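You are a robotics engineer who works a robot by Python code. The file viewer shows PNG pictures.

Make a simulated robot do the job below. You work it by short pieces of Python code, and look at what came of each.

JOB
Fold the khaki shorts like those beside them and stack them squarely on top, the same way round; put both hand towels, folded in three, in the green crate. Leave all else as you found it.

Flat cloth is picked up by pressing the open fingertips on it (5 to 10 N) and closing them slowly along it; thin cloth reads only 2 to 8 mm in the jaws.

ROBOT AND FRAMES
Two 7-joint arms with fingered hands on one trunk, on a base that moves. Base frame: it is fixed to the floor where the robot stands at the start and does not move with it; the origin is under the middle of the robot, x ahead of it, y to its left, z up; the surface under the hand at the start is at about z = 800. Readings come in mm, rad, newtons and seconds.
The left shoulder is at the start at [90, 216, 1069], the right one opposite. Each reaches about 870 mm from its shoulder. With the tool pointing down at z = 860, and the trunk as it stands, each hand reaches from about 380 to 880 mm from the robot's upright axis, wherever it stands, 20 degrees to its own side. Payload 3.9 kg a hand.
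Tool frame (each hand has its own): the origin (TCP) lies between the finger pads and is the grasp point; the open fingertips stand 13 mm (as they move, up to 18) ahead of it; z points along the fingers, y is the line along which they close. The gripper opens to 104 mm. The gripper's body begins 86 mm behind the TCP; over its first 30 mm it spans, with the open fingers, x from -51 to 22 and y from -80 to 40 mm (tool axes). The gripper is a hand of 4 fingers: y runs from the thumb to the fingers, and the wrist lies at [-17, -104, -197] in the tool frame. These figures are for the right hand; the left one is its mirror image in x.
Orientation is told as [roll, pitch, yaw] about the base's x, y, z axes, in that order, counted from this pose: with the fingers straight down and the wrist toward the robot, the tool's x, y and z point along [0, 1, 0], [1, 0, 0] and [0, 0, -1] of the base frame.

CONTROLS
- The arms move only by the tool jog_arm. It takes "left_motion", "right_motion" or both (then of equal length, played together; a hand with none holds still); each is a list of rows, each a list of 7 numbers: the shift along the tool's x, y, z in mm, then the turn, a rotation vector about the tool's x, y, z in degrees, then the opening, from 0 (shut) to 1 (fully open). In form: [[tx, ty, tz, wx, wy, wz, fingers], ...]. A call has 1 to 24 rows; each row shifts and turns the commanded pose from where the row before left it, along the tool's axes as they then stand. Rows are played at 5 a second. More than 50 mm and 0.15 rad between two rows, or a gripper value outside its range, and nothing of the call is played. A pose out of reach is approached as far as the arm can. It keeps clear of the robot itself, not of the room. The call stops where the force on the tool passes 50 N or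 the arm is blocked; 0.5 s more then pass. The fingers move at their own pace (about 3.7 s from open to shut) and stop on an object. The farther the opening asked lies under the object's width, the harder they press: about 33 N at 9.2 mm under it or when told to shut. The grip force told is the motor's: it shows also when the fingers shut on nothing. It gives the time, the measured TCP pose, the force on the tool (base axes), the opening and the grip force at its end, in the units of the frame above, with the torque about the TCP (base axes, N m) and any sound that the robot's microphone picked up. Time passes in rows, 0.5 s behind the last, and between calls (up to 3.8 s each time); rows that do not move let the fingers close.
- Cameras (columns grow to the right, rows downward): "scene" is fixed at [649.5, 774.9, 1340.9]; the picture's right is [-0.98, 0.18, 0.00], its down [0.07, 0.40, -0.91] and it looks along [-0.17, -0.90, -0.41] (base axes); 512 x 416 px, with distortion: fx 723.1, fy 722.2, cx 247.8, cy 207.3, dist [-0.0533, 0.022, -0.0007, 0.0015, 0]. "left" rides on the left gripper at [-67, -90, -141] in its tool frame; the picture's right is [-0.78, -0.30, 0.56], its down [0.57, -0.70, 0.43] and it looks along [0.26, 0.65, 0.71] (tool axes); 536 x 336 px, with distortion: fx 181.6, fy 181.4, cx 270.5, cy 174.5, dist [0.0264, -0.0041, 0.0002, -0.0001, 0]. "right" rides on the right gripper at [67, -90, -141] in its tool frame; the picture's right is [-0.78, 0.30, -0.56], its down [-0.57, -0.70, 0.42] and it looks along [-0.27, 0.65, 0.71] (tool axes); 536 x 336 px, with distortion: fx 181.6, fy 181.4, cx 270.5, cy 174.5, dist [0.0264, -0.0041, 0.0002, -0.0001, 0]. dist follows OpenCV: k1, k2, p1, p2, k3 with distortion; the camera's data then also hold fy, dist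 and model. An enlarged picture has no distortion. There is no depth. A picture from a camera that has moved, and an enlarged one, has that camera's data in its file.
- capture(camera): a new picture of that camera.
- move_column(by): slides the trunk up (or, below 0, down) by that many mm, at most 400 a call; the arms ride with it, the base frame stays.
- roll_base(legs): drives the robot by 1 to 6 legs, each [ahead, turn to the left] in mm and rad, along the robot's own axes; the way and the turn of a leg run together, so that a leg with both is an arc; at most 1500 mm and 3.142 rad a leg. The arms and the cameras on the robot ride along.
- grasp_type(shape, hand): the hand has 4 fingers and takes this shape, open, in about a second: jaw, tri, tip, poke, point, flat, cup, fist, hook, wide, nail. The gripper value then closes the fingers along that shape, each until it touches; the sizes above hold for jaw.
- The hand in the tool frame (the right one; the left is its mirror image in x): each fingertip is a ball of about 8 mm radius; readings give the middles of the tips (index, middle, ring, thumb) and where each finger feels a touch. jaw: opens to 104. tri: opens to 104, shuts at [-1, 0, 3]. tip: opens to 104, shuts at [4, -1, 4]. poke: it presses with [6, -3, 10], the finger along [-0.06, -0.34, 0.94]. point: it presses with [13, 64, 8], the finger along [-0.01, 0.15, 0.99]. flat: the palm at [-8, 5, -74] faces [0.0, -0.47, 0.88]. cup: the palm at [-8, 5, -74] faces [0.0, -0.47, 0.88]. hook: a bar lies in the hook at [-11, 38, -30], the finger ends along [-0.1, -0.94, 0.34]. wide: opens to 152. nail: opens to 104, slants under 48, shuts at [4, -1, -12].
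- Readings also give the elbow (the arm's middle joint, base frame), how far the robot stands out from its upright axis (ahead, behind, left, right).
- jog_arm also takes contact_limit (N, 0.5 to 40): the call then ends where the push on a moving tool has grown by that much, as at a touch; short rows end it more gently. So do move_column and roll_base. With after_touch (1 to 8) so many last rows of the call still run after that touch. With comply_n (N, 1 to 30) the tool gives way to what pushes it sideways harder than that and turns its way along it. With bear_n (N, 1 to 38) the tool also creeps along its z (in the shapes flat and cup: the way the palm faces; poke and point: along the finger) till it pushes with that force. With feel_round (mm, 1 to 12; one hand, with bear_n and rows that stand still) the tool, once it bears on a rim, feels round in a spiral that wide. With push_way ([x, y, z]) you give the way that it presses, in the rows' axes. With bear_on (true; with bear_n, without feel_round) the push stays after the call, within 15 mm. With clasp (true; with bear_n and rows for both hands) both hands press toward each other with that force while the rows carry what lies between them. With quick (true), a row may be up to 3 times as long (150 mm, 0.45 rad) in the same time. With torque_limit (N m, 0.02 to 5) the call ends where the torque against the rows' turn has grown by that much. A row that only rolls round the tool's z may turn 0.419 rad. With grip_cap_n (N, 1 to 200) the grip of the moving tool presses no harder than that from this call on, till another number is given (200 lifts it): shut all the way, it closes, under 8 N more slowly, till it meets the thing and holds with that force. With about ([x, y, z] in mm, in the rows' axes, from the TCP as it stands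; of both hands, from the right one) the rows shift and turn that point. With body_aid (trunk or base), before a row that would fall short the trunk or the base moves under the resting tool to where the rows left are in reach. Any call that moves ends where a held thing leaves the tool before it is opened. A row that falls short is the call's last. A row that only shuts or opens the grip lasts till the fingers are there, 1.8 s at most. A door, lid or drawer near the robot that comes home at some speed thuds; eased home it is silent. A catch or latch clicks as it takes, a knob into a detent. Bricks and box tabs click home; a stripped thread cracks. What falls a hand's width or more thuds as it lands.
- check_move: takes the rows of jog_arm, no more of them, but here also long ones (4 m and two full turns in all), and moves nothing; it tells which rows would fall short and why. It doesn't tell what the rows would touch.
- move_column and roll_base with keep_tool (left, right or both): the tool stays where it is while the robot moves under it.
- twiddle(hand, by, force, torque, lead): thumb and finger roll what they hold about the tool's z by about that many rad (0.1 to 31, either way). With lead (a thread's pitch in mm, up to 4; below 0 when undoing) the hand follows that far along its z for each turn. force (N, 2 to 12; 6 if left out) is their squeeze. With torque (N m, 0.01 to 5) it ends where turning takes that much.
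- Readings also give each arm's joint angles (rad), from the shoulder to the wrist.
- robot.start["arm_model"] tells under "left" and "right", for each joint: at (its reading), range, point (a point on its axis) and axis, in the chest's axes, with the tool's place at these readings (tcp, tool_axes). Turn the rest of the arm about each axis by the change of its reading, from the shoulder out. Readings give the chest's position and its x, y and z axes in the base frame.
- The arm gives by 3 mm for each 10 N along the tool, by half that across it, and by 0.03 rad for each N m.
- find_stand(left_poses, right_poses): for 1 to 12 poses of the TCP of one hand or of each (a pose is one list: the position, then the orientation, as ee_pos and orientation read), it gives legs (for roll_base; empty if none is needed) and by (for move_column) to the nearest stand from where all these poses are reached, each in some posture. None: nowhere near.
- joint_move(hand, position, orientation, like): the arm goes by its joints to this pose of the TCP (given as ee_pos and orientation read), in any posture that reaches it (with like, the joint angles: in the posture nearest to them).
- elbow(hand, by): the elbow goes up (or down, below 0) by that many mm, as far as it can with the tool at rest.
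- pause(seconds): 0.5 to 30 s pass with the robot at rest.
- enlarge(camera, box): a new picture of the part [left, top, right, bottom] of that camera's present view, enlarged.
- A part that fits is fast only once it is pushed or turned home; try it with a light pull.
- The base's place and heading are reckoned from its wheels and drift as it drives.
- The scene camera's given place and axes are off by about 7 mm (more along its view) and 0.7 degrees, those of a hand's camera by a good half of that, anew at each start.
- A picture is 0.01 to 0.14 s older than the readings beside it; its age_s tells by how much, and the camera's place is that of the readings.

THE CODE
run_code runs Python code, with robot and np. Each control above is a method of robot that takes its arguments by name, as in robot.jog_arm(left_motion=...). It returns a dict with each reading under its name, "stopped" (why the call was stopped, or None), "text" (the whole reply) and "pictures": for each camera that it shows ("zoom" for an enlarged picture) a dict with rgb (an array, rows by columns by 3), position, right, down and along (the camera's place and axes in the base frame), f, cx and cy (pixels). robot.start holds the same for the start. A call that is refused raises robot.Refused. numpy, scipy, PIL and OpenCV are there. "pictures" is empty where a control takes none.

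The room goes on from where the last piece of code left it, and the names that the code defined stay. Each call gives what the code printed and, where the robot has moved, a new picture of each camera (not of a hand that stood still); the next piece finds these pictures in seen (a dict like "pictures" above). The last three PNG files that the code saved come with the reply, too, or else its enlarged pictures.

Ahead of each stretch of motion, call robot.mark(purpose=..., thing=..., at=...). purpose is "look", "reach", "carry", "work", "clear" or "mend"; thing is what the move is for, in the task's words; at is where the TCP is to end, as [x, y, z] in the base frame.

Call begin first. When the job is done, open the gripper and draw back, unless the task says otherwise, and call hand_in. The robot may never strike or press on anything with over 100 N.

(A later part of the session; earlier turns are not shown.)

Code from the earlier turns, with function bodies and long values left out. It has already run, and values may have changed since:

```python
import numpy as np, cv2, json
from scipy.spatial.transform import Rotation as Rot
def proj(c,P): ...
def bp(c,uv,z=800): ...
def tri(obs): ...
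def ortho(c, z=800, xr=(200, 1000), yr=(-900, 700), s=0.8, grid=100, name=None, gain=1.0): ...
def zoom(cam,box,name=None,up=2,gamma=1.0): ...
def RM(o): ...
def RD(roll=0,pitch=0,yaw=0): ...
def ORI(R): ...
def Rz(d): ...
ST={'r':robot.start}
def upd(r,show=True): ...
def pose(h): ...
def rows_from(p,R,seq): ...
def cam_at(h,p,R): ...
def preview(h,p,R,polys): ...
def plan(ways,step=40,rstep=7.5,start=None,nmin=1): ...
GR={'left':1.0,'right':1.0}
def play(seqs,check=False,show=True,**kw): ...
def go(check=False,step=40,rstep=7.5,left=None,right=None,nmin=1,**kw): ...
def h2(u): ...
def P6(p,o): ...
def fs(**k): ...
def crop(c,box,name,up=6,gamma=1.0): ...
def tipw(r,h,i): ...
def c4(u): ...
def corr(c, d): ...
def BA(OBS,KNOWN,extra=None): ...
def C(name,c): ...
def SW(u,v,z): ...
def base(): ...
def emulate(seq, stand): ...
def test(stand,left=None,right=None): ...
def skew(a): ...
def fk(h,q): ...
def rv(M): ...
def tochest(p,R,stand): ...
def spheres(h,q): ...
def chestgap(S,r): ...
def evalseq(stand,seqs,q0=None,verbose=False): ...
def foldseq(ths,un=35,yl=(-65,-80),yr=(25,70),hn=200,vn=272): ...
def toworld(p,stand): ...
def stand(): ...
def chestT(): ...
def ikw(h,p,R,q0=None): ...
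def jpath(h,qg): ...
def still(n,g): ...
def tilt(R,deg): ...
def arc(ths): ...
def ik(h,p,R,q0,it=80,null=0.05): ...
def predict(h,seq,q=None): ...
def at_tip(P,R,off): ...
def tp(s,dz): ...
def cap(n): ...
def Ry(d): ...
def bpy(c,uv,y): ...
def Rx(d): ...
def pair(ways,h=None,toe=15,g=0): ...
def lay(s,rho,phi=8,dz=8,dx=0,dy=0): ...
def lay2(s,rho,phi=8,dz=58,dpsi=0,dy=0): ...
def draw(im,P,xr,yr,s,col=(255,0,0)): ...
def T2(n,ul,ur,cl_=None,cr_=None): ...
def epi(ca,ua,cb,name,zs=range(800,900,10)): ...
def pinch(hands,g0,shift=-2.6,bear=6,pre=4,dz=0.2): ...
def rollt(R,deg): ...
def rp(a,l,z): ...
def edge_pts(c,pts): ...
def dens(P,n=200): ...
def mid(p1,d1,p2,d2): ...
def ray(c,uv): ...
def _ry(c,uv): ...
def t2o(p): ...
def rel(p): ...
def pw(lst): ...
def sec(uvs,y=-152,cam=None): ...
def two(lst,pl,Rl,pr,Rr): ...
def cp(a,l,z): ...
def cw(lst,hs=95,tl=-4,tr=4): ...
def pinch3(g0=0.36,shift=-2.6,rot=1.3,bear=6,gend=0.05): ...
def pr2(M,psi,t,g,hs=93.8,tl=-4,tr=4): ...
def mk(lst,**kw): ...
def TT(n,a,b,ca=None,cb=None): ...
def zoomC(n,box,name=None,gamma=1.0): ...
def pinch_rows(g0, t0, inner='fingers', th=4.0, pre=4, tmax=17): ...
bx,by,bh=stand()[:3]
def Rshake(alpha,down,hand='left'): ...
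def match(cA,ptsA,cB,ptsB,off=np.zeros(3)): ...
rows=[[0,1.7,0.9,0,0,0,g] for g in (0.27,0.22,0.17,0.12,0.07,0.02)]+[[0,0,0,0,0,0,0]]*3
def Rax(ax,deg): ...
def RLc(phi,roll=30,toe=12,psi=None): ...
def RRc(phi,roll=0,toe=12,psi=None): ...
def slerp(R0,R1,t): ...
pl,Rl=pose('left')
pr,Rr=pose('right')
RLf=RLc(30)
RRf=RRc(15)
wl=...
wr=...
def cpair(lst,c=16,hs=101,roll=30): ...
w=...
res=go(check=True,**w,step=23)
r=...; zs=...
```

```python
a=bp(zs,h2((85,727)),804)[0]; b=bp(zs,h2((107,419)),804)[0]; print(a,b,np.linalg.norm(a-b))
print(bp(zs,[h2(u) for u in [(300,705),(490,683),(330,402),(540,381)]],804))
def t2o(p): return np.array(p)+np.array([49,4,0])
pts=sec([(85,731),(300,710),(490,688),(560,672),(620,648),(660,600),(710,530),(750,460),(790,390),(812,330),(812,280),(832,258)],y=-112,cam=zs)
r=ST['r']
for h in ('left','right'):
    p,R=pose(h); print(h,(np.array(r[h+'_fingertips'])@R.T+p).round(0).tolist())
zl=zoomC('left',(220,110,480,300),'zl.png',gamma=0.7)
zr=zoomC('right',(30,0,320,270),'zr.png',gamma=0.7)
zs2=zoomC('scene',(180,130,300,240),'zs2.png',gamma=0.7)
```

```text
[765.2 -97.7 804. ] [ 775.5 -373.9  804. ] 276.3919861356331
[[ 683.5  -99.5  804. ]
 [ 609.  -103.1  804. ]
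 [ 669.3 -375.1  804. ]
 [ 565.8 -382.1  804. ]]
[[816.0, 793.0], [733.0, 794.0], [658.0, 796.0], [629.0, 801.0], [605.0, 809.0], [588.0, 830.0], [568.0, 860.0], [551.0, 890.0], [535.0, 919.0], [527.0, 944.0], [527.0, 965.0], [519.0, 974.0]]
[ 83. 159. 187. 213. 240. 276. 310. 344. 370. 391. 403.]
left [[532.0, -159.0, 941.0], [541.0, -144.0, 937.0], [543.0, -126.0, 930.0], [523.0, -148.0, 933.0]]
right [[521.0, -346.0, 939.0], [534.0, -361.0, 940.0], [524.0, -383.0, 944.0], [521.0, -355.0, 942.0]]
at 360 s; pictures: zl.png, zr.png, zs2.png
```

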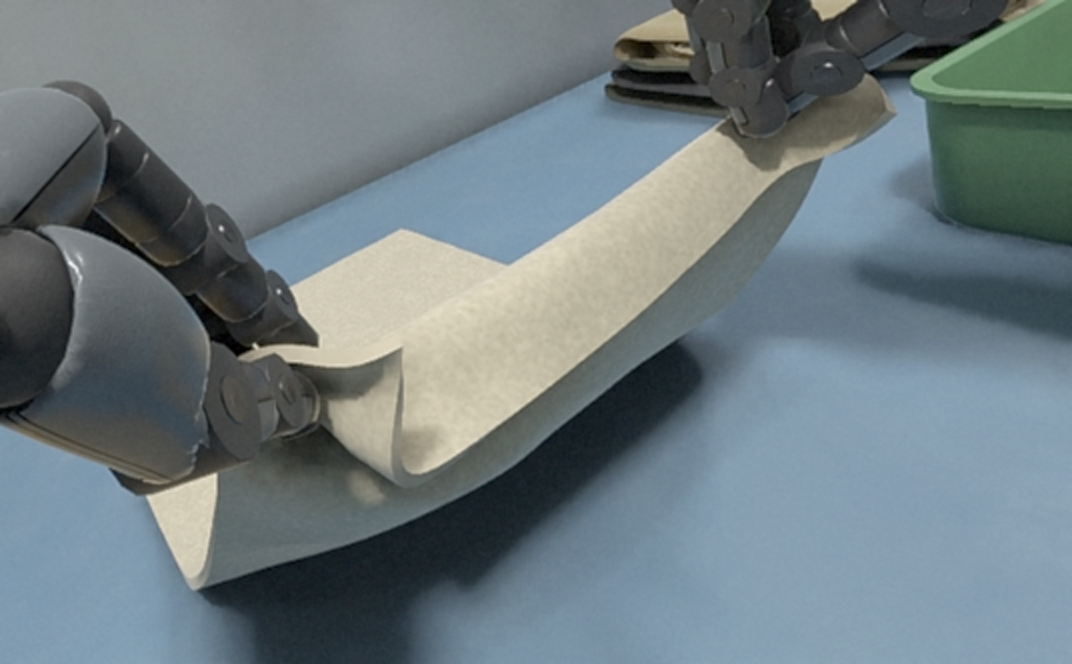

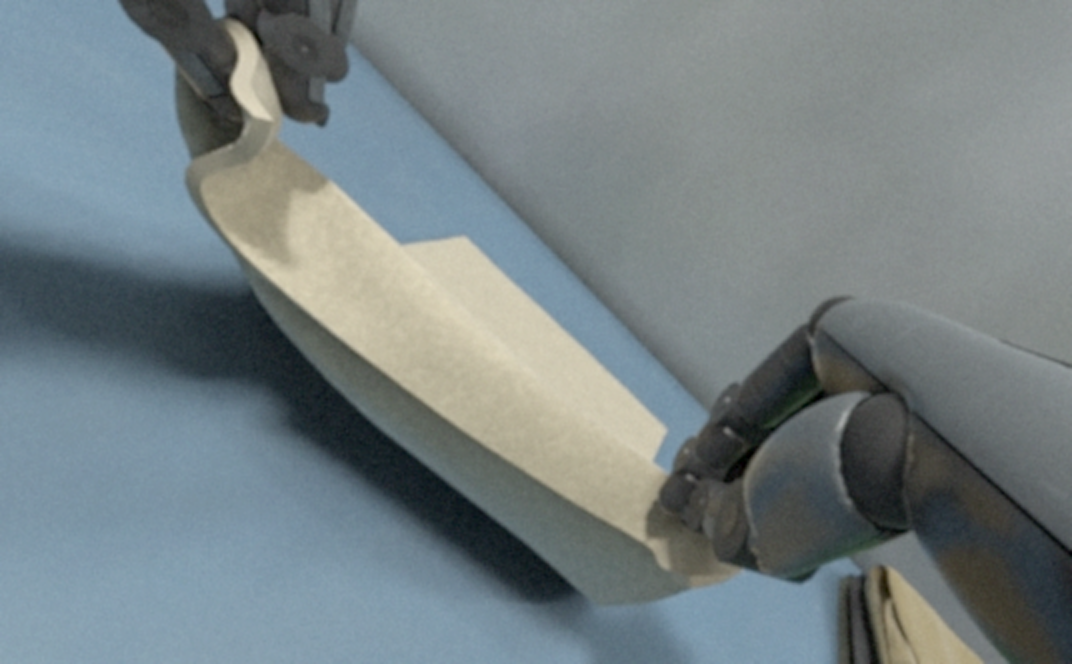

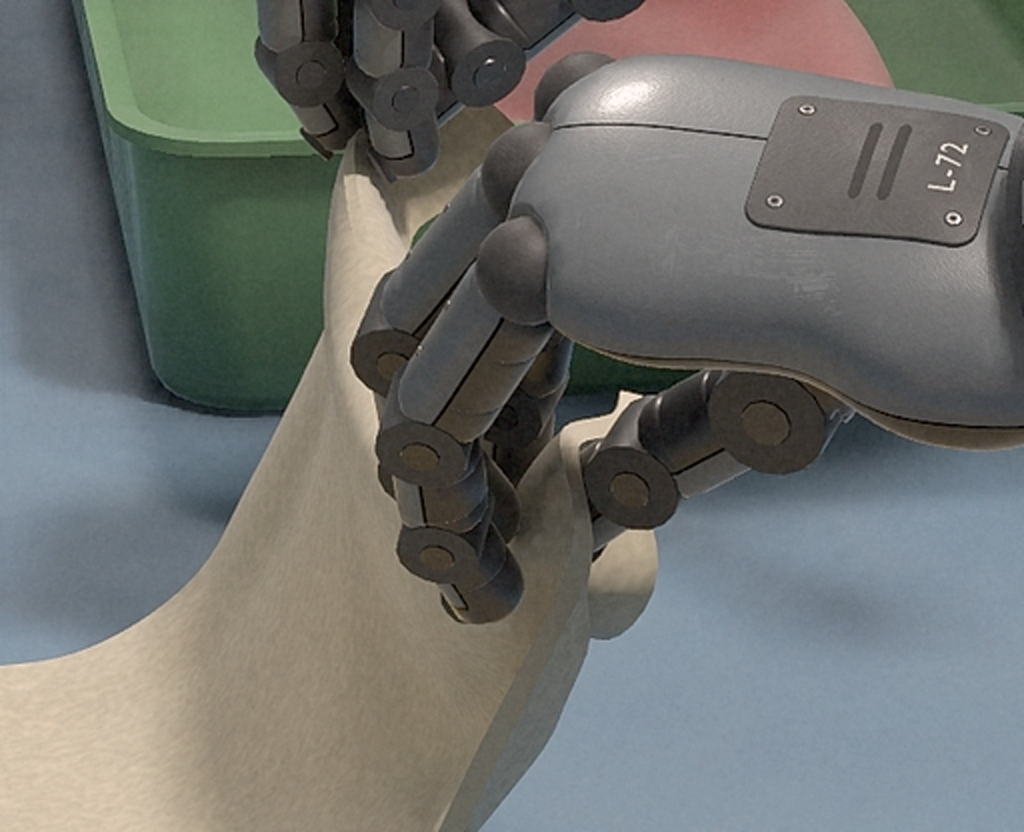

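```python
wl=[(np.array([535,-145,905.]),RLc(14,36,10,0),0),(np.array([560,-139,882.]),RLc(0,42,8,0),0),(np.array([590,-135,866.]),RLc(-14,47,6,0),0),(np.array([608,-134,856.]),RLc(-25,50,5,0),0)]
wr=[(np.array([528,-348,914.]),RRc(14,0,10,0),0),(np.array([563,-343,893.]),RRc(0,0,8,0),0),(np.array([600,-340,871.]),RRc(-14,0,6,0),0),(np.array([624,-339,852.]),RRc(-25,0,5,0),0)]
res=go(check=True,left=wl,right=wr,step=14,rstep=5)
if 'short' not in str(res):
    robot.mark(purpose="work", thing="cream hand towel, first fold", at=[616,-236,854])
    r=go(left=wl,right=wr,step=14,rstep=5); print(r['left_fingertips'],r['right_fingertips'])
    cl=C('left',cap('left')); cr=C('right',cap('right'));cs=C('scene',cap('scene'))
    zs=zoomC('scene',(30,150,290,345),'zs.png',gamma=0.8)
    zl=zoomC('left',(220,80,520,336),'zl.png',gamma=0.7)
    zr=zoomC('right',(0,0,320,300),'zr.png',gamma=0.7)
```

```text
12 rows; every row is in reach
left fingertips at the last pose, as now bent (base frame): [[611.0, -142.0, 857.0], [609.0, -129.0, 843.0], [601.0, -115.0, 834.0], [596.0, -135.0, 857.0]]
right fingertips at the last pose, as now bent (base frame): [[625.0, -332.0, 850.0], [634.0, -349.0, 841.0], [628.0, -369.0, 850.0], [627.0, -342.0, 852.0]]
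t 363.3 stopped: None
  left [606.7, -134.3, 855.4] [-51.8, 21.4, -3.5] F [0.7, -0.6, 0.5] w 0.0 gf 32.9
  right [623.8, -338.7, 852.7] [2.5, 24.6, 5.7] F [-0.4, 0.2, -0.1] w 0.0 gf 33.1
[[-6.7, 3.9, 4.6], [11.3, 6.3, 4.2], [28.8, 0.2, -0.1], [1.7, -10.3, 3.2]] [[6.5, 2.1, 1.8], [-10.5, 13.0, 6.6], [-28.7, 1.3, 0.4], [-4.1, 3.7, -1.8]]
at 363 s; pictures: scene, right, left, zs.png, zl.png, zr.png
```

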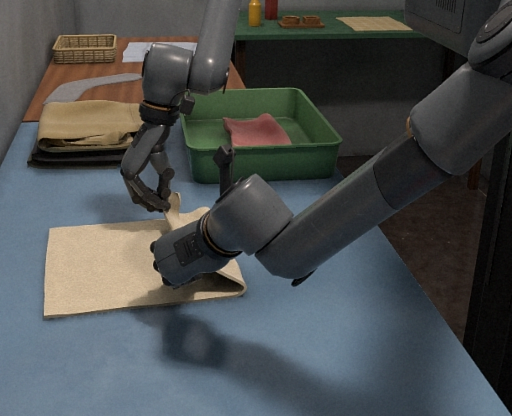

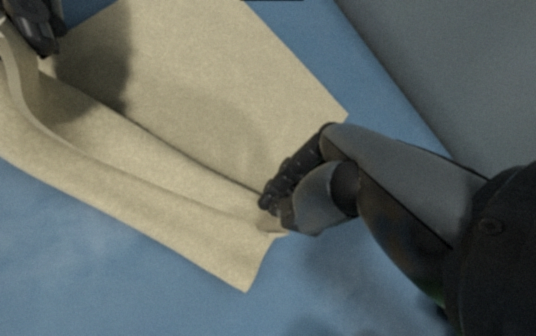

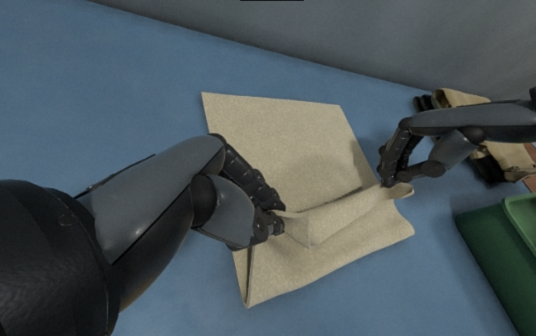

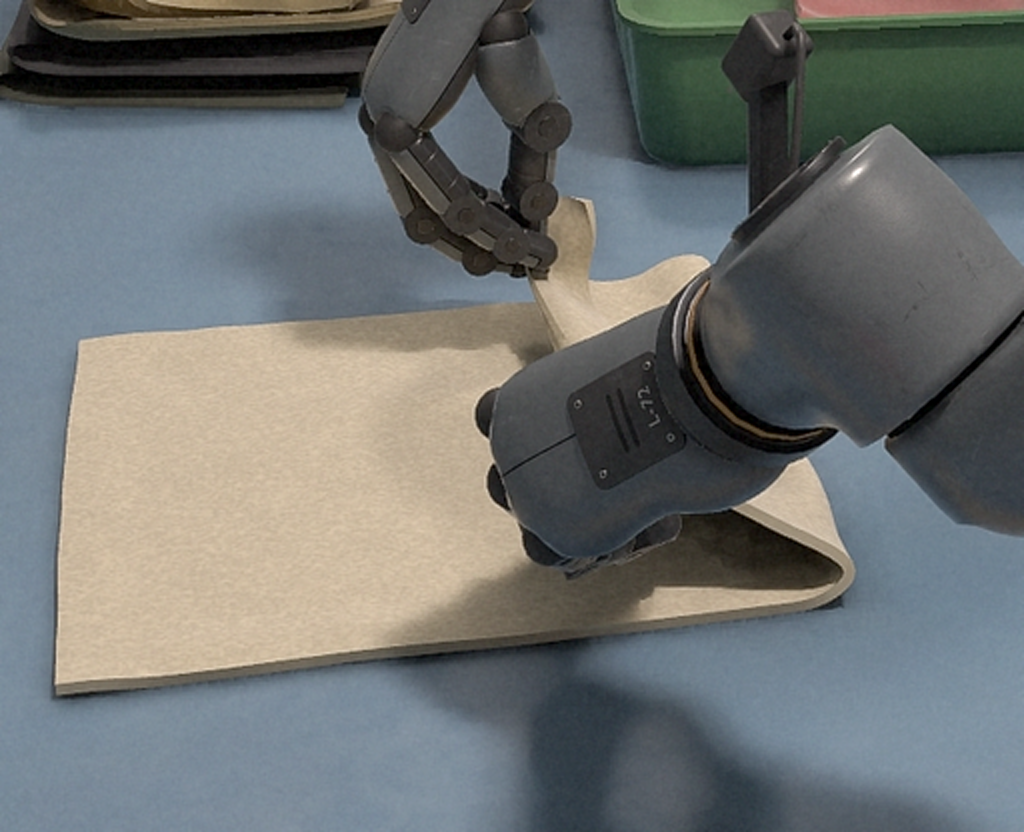

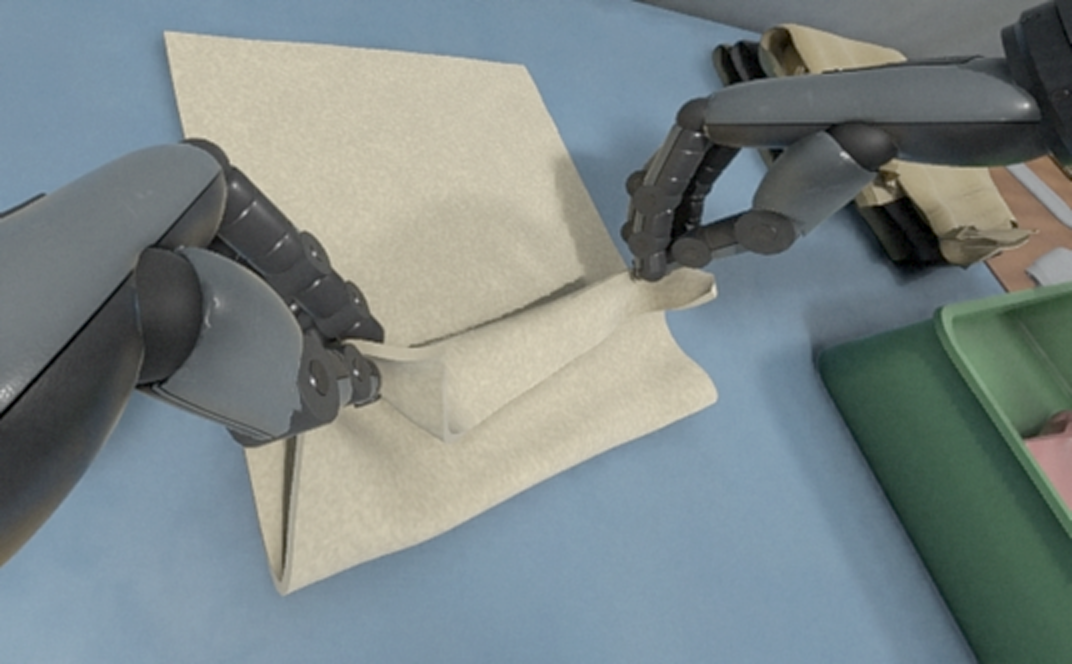

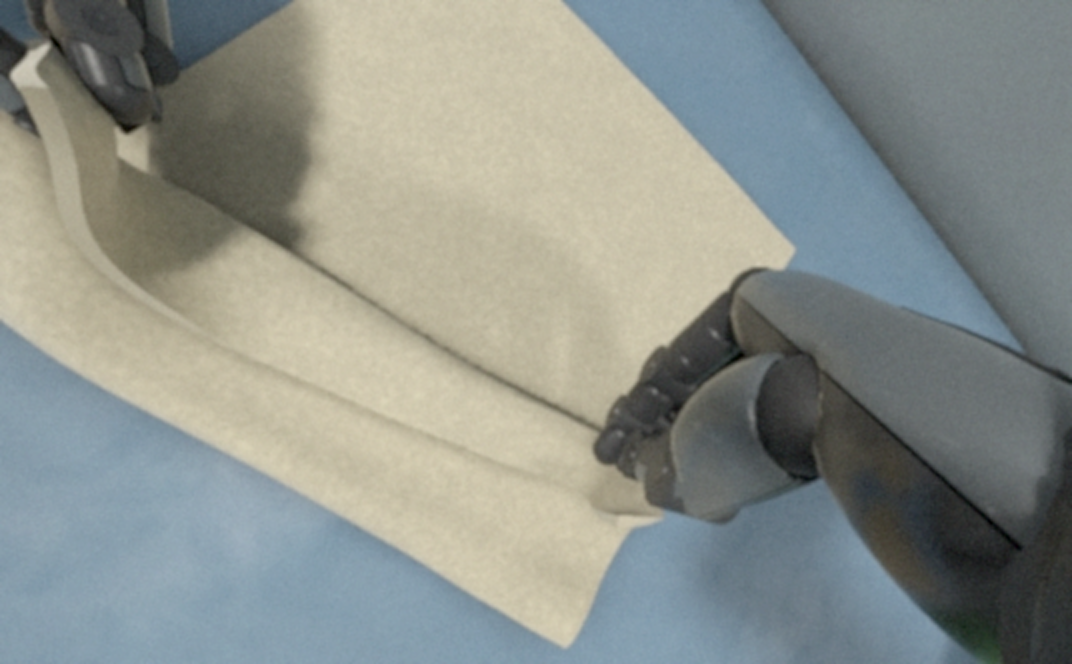

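```python
print('F left',bp(zl,h2((283,592)),810),'F right',bp(zl,h2((716,400)),812),bp(zr,h2((568,647)),812))
print('far',bp(zl,[h2((164,31)),h2((526,66))],804),bp(zr,h2((795,250)),804))
sec([(57,690),(400,655),(800,605),(840,592),(850,572),(830,548),(740,510)],y=-103,cam=zs)
print('lip edge'); match(zl,[(443,348),(445,400),(448,436),(500,412),(560,366),(620,325),(660,311),(716,295)],zr,[(30,82),(50,150),(75,230),(120,280),(200,335),(330,395),(450,445),(560,478),(595,505),(625,527),(660,520)])
print('lip fold'); match(zl,[(420,345),(480,326),(540,302),(600,280)],zr,[(120,160),(200,200),(300,255),(400,320),(500,380),(600,428)])
o=ortho(cl,810,(480,850),(-420,-60),2.2,20,'ol.png',1.0)
```

```text
F left [[ 533.5 -105.5  810. ]] F right [[ 545.  -387.6  812. ]] [[ 539.5 -384.4  812. ]]
far [[ 813.7  -91.7  804. ]
 [ 818.  -370.7  804. ]] [[ 821.9 -374.3  804. ]]
[[815.0, 798.0], [696.0, 800.0], [552.0, 806.0], [537.0, 810.0], [534.0, 818.0], [541.0, 828.0], [573.0, 847.0]]
[119. 263. 278. 287. 300. 337.]
lip edge
(443, 348) [(0, [598.0, -152.0, 888.0], 1.1)]
(445, 400) [(23, [584.0, -158.0, 872.0], 0.2), (151, [585.0, -304.0, 648.0], 0.5)]
(448, 436) [(44, [571.0, -165.0, 855.0], 0.1), (105, [566.0, -210.0, 785.0], 0.1)]
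(500, 412) [(38, [575.0, -175.0, 876.0], 0.1), (115, [572.0, -232.0, 804.0], 0.1)]
(560, 366) [(25, [585.0, -184.0, 901.0], 0.3), (149, [586.0, -291.0, 796.0], 0.2)]
(620, 325) [(12, [591.0, -192.0, 920.0], 0.1), (171, [601.0, -332.0, 814.0], 0.1), (192, [606.0, -403.0, 761.0], 0.4)]
(660, 311) [(10, [592.0, -199.0, 929.0], 0.1), (171, [600.0, -324.0, 846.0], 1.3), (193, [605.0, -382.0, 808.0], 0.3)]
(716, 295) [(10, [592.0, -208.0, 939.0], 0.0), (171, [598.0, -316.0, 881.0], 1.1), (193, [602.0, -359.0, 857.0], 0.2)]
lip fold
(420, 345) [(92, [613.0, -196.0, 805.0], 0.0)]
(480, 326) [(127, [617.0, -237.0, 805.0], 0.0)]
(540, 302) [(168, [625.0, -291.0, 801.0], 0.1)]
(600, 280) [(188, [627.0, -315.0, 827.0], 0.0)]
at 363 s; pictures: ol.png
```

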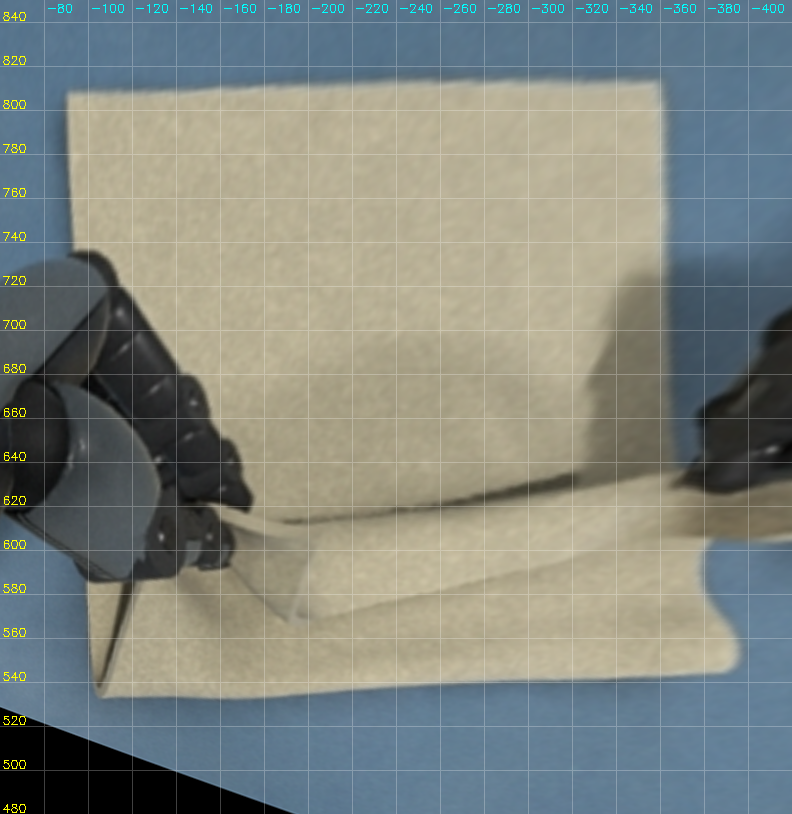

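```python
wl=[(np.array([608,-129,862.]),RLc(-40,57,5,0),0),(np.array([608,-124,868.]),RLc(-58,64,5,0),0)]
wr=[(np.array([622,-340,860.]),RRc(-34,0,5,0),0),(np.array([620,-341,866.]),RRc(-42,0,5,0),0)]
res=go(check=True,left=wl,right=wr,step=14,rstep=5)
if 'short' not in str(res):
    r=go(left=wl,right=wr,step=14,rstep=5); print(r['left_fingertips'],r['right_fingertips'])
    cl=C('left',cap('left')); cr=C('right',cap('right'));cs=C('scene',cap('scene'))
    zs=zoomC('scene',(30,150,290,345),'zs.png',gamma=0.8)
    zl=zoomC('left',(200,80,520,336),'zl.png',gamma=0.8)
    zr=zoomC('right',(0,0,340,300),'zr.png',gamma=0.8)
```

```text
8 rows; every row is in reach
left fingertips at the last pose, as now bent (base frame): [[614.0, -130.0, 868.0], [602.0, -122.0, 856.0], [588.0, -111.0, 851.0], [599.0, -125.0, 875.0]]
right fingertips at the last pose, as now bent (base frame): [[620.0, -334.0, 863.0], [626.0, -351.0, 852.0], [623.0, -370.0, 863.0], [625.0, -345.0, 864.0]]
t 365.4 stopped: None
  left [608.6, -123.7, 868.0] [-66.8, 53.4, -3.6] F [0.3, -1.0, 1.3] w 0.0 gf 33.1
  right [620.1, -340.9, 865.6] [4.6, 41.8, 6.6] F [-0.1, 0.8, -0.1] w 0.0 gf 32.9
[[-6.7, 3.9, 4.6], [11.3, 6.3, 4.2], [28.8, 0.2, -0.1], [1.7, -10.3, 3.2]] [[6.8, 0.9, 1.3], [-10.6, 12.4, 6.9], [-28.7, 1.3, 0.4], [-3.5, 5.3, -1.9]]
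at 365 s; pictures: scene, right, left, zs.png, zl.png, zr.png
```

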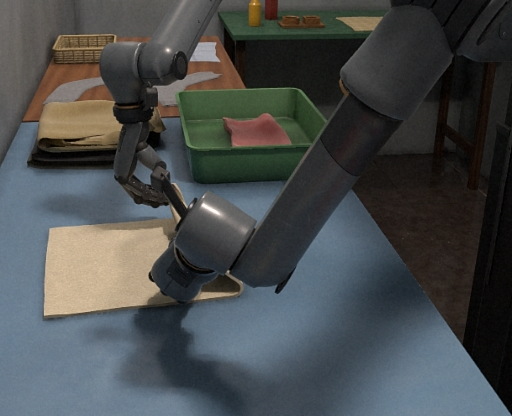

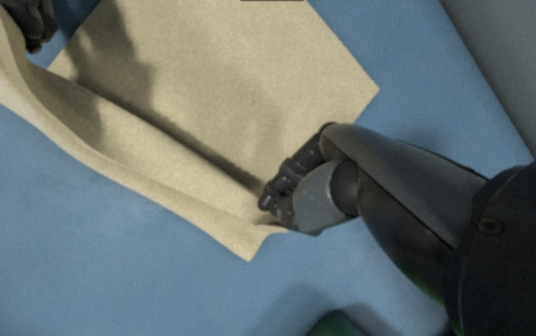

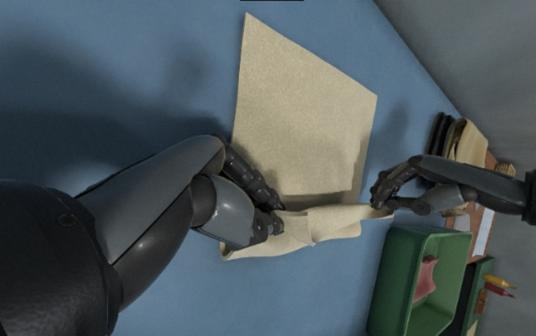

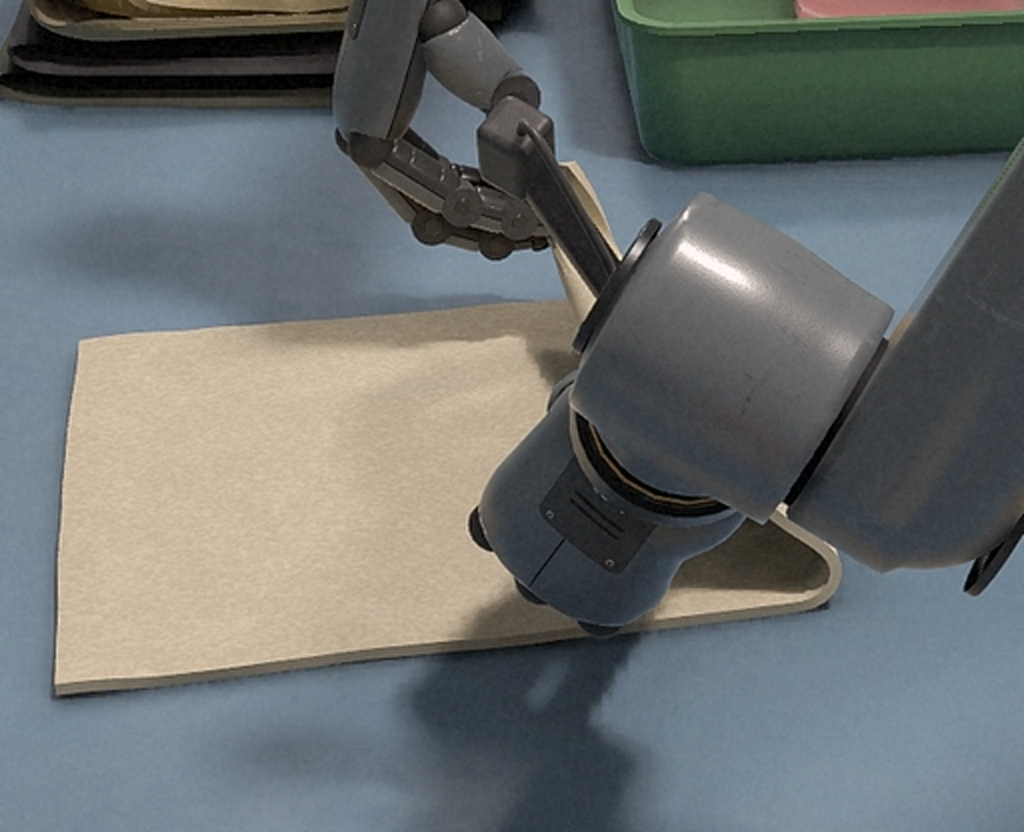

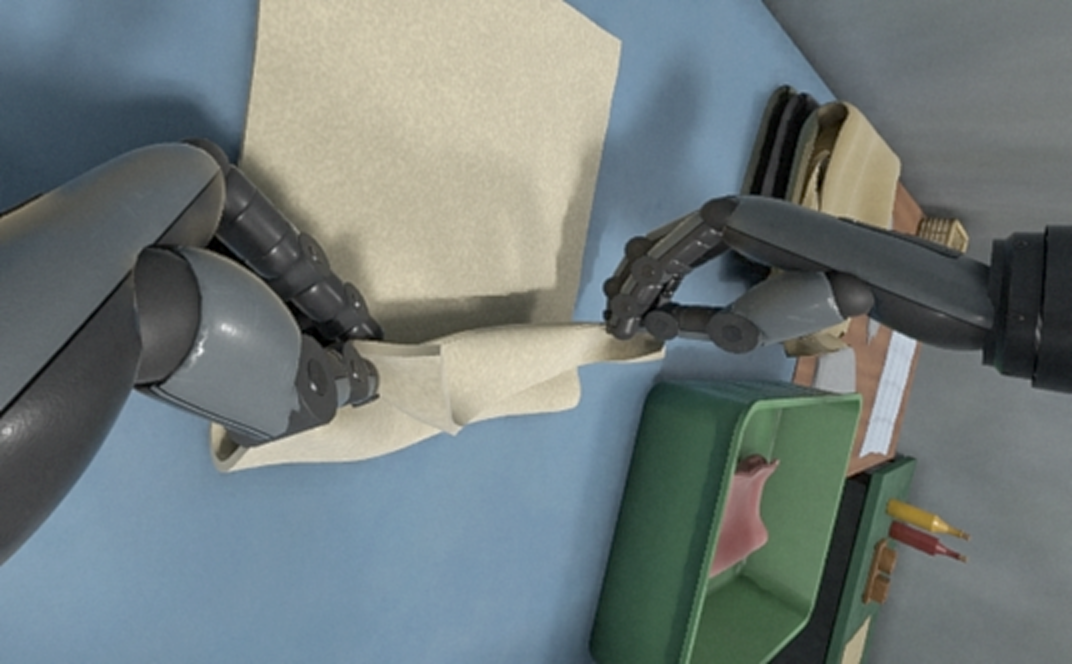

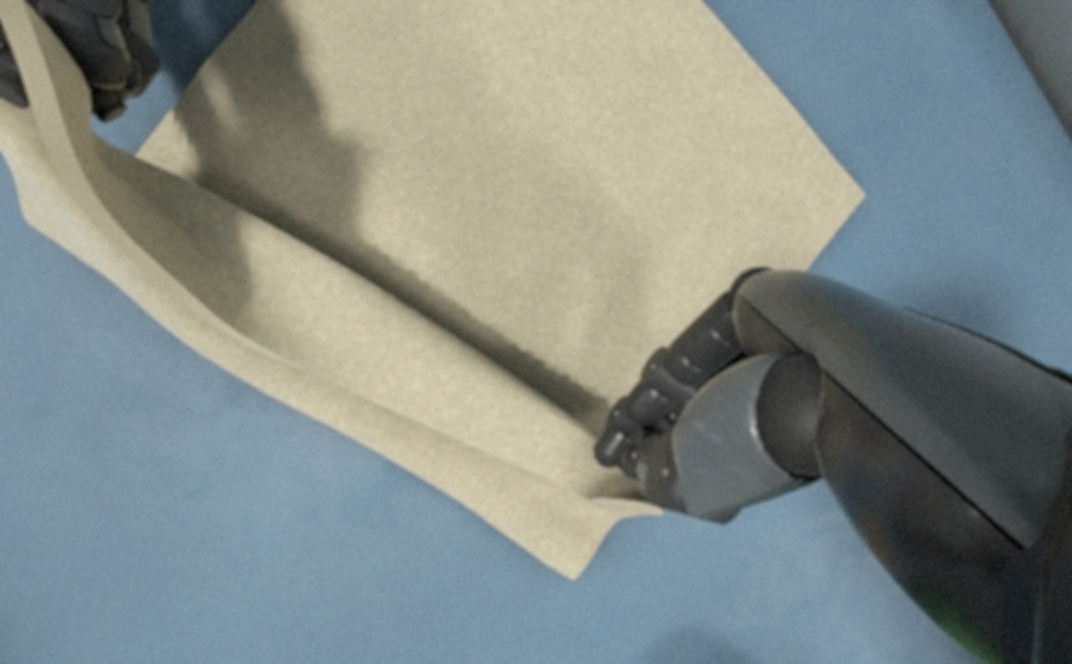

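```python
robot.mark(purpose="clear", thing="cream hand towel, first fold", at=[665,-343,862])
wr=[(np.array([623,-341,866.]),RRc(-41,0,5,0),0.08),(np.array([627,-341,866.]),RRc(-38,0,5,0),0.17),(np.array([637,-342,863.]),RRc(-32,0,5,0),0.24),(np.array([660,-343,860.]),RRc(-20,0,5,0),0.28)]
r=go(right=wr,step=6,rstep=4); print(r['left_fingertips'],r['right_fingertips'])
cl=C('left',cap('left')); cr=C('right',cap('right'));cs=C('scene',cap('scene'))
zs=zoomC('scene',(30,150,290,345),'zs.png',gamma=0.8)
zl=zoomC('left',(200,80,520,336),'zl.png',gamma=0.8)
zr=zoomC('right',(0,0,340,336),'zr.png',gamma=0.8)
```

```text
t 367.2 stopped: None
  left [608.2, -123.9, 868.0] [-66.7, 53.3, -3.6] F [0.6, -0.5, 1.8] w 0.0 gf 33.3
  right [660.2, -343.8, 859.6] [1.4, 20.3, 5.0] F [-0.2, 0.7, -0.2] w 28.5 gf 0.0
[[-6.7, 3.9, 4.6], [11.3, 6.3, 4.2], [28.8, 0.2, -0.1], [1.7, -10.3, 3.2]] [[8.6, 21.9, 4.2], [-11.6, 22.6, 4.1], [-30.8, 21.7, -0.3], [0.1, -23.2, 3.1]]
at 367 s; pictures: scene, right, zs.png, zl.png, zr.png
```

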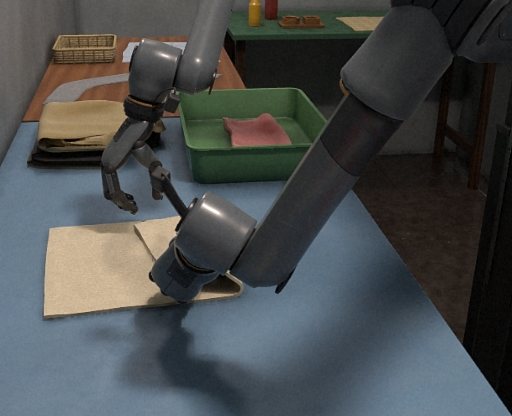

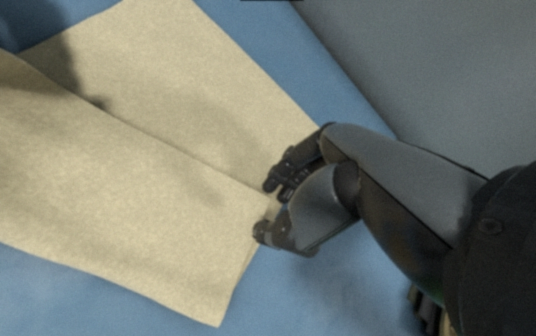

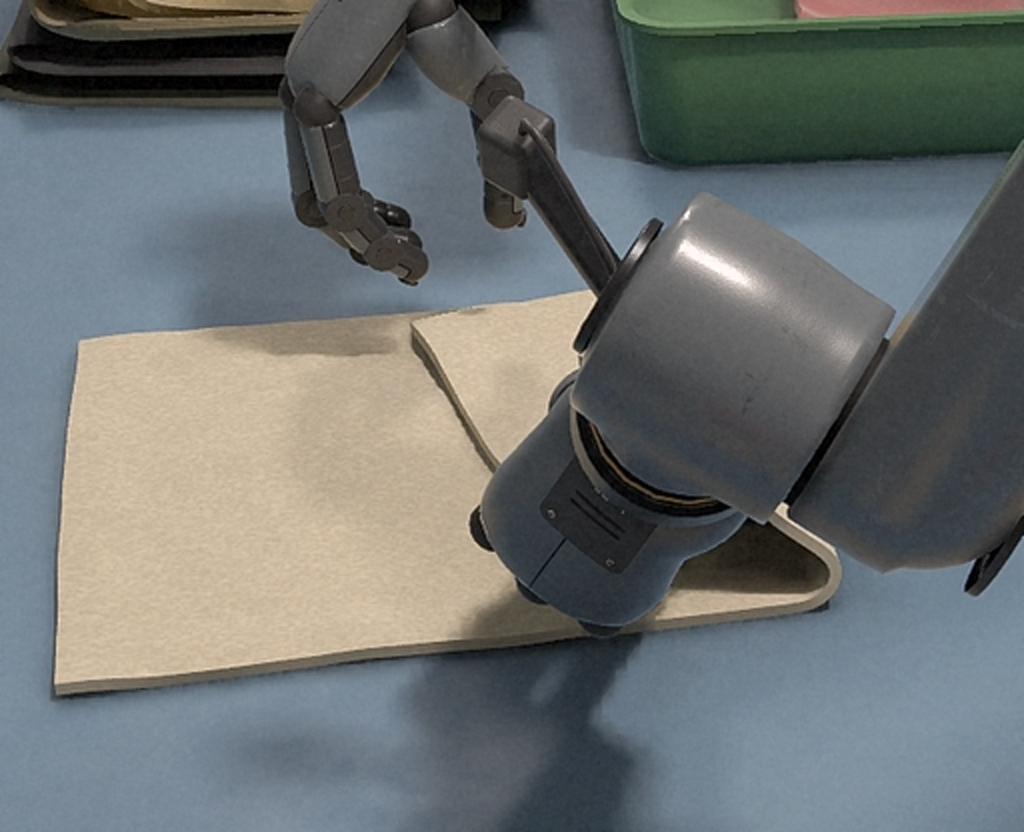

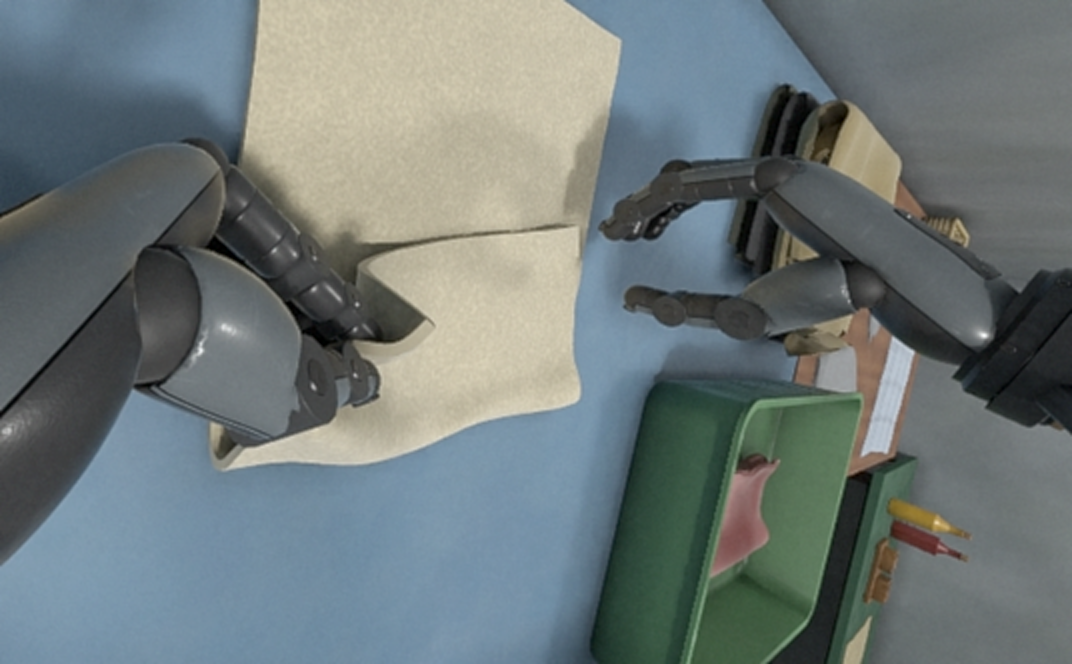

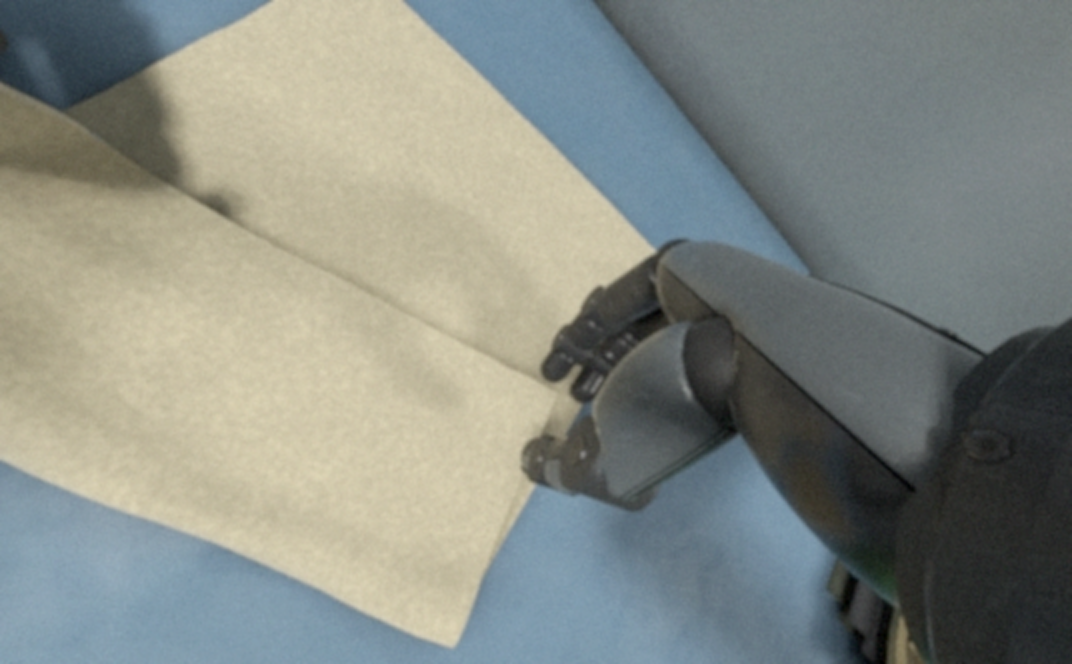

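```python
pl,Rl=pose('left'); pr,Rr=pose('right')
wl=[(pl+[0,2,3],Rl,0.08),(pl+[2,8,5],Rl,0.16),(pl+[8,24,5],slerp(Rl,RD(0,0,0),0.06),0.22),(pl+[22,52,10],slerp(Rl,RD(0,0,0),0.2),0.26)]
r=go(left=wl,step=8,rstep=4)
cs=C('scene',cap('scene')); cr=C('right',cap('right')); cl=C('left',cap('left'))
o=ortho(cl,810,(480,850),(-420,-60),2.2,20,'ol.png',1.0)
zr=zoomC('right',(0,0,340,336),'zr.png',gamma=0.8)
```

```text
t 369.2 stopped: None
  left [630.1, -71.9, 878.2] [-49.0, 43.3, 4.3] F [0.4, -0.7, 0.9] w 26.1 gf 0.1
  right [660.1, -343.4, 859.6] [1.5, 20.4, 5.1] F [0.1, 0.6, -0.3] w 28.5 gf 0.0
at 369 s; pictures: scene, left, ol.png, zr.png
```

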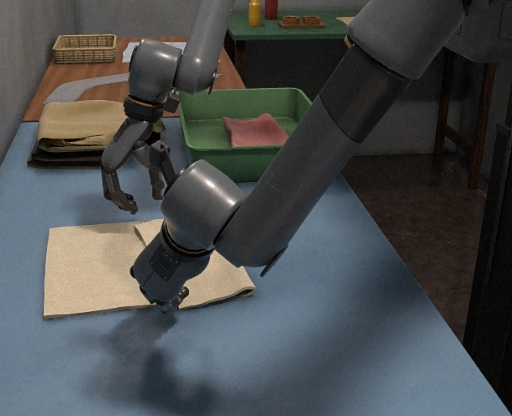

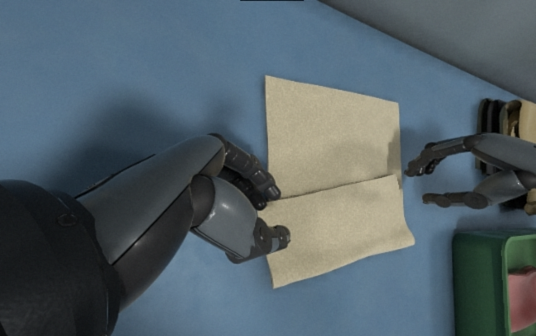

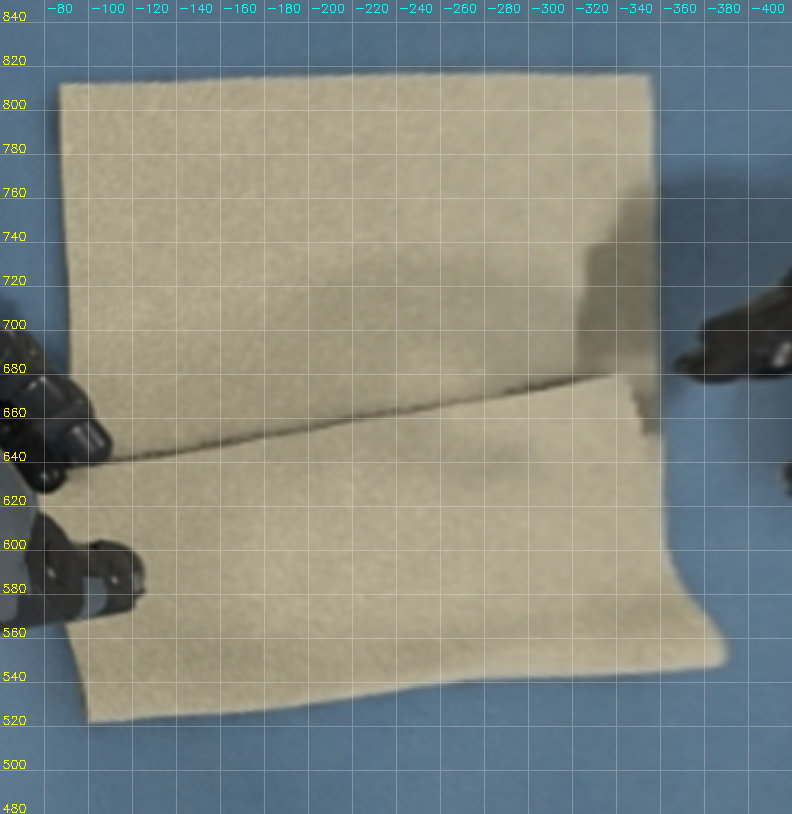

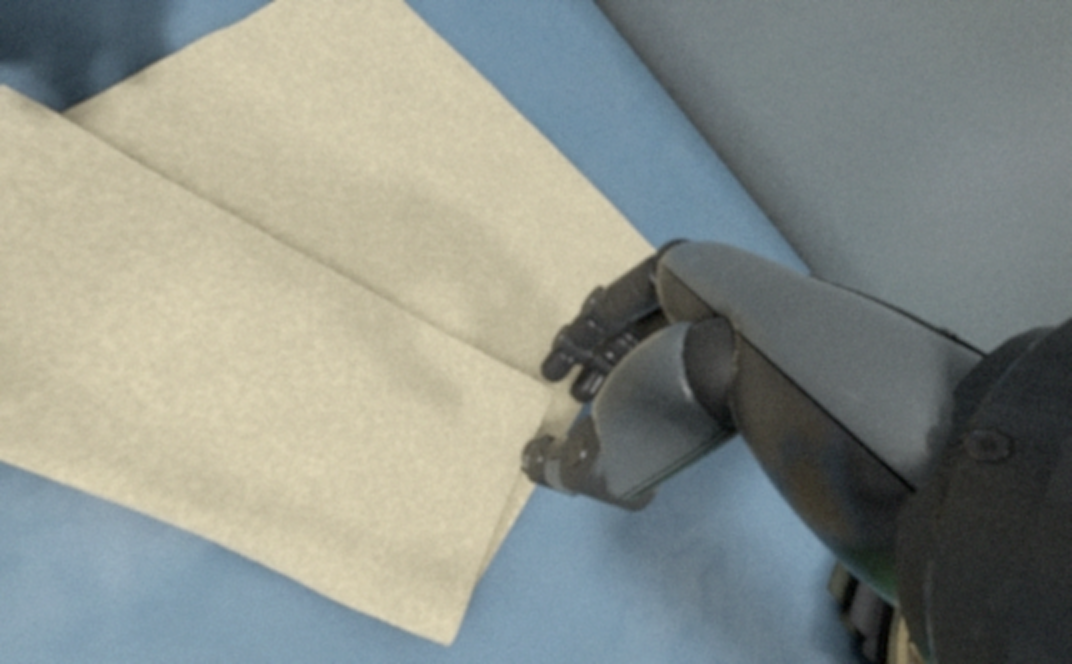

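```python
print('corner',bp(zr,h2((4,86)),806),'lower edge',bp(zr,[h2((66,108)),h2((170,57)),h2((275,2))],804))
print('flap edge',bp(zr,[h2((66,112)),h2((300,258)),h2((553,386))],808),'F',bp(zr,[h2((2,462)),h2((250,557)),h2((453,643))],810))
zl=zoomC('left',(235,150,330,300),'zl.png',gamma=0.8)
zs=zoomC('scene',(120,250,270,340),'zs.png',gamma=0.7)
o=ortho(cr,806,(480,850),(-420,-40),2.2,20,'or.png',1.0)
```

```text
corner [[632.7 -74.5 806. ]] lower edge [[640.9 -90.3 804. ]
 [690.6 -91.  804. ]
 [755.4 -90.3 804. ]]
flap edge [[ 639.   -95.2  808. ]
 [ 649.6 -200.   808. ]
 [ 681.  -350.6  808. ]] F [[ 523.5 -188.1  810. ]
 [ 533.6 -278.4  810. ]
 [ 541.8 -381.5  810. ]]
at 369 s; pictures: zl.png, zs.png, or.png
```

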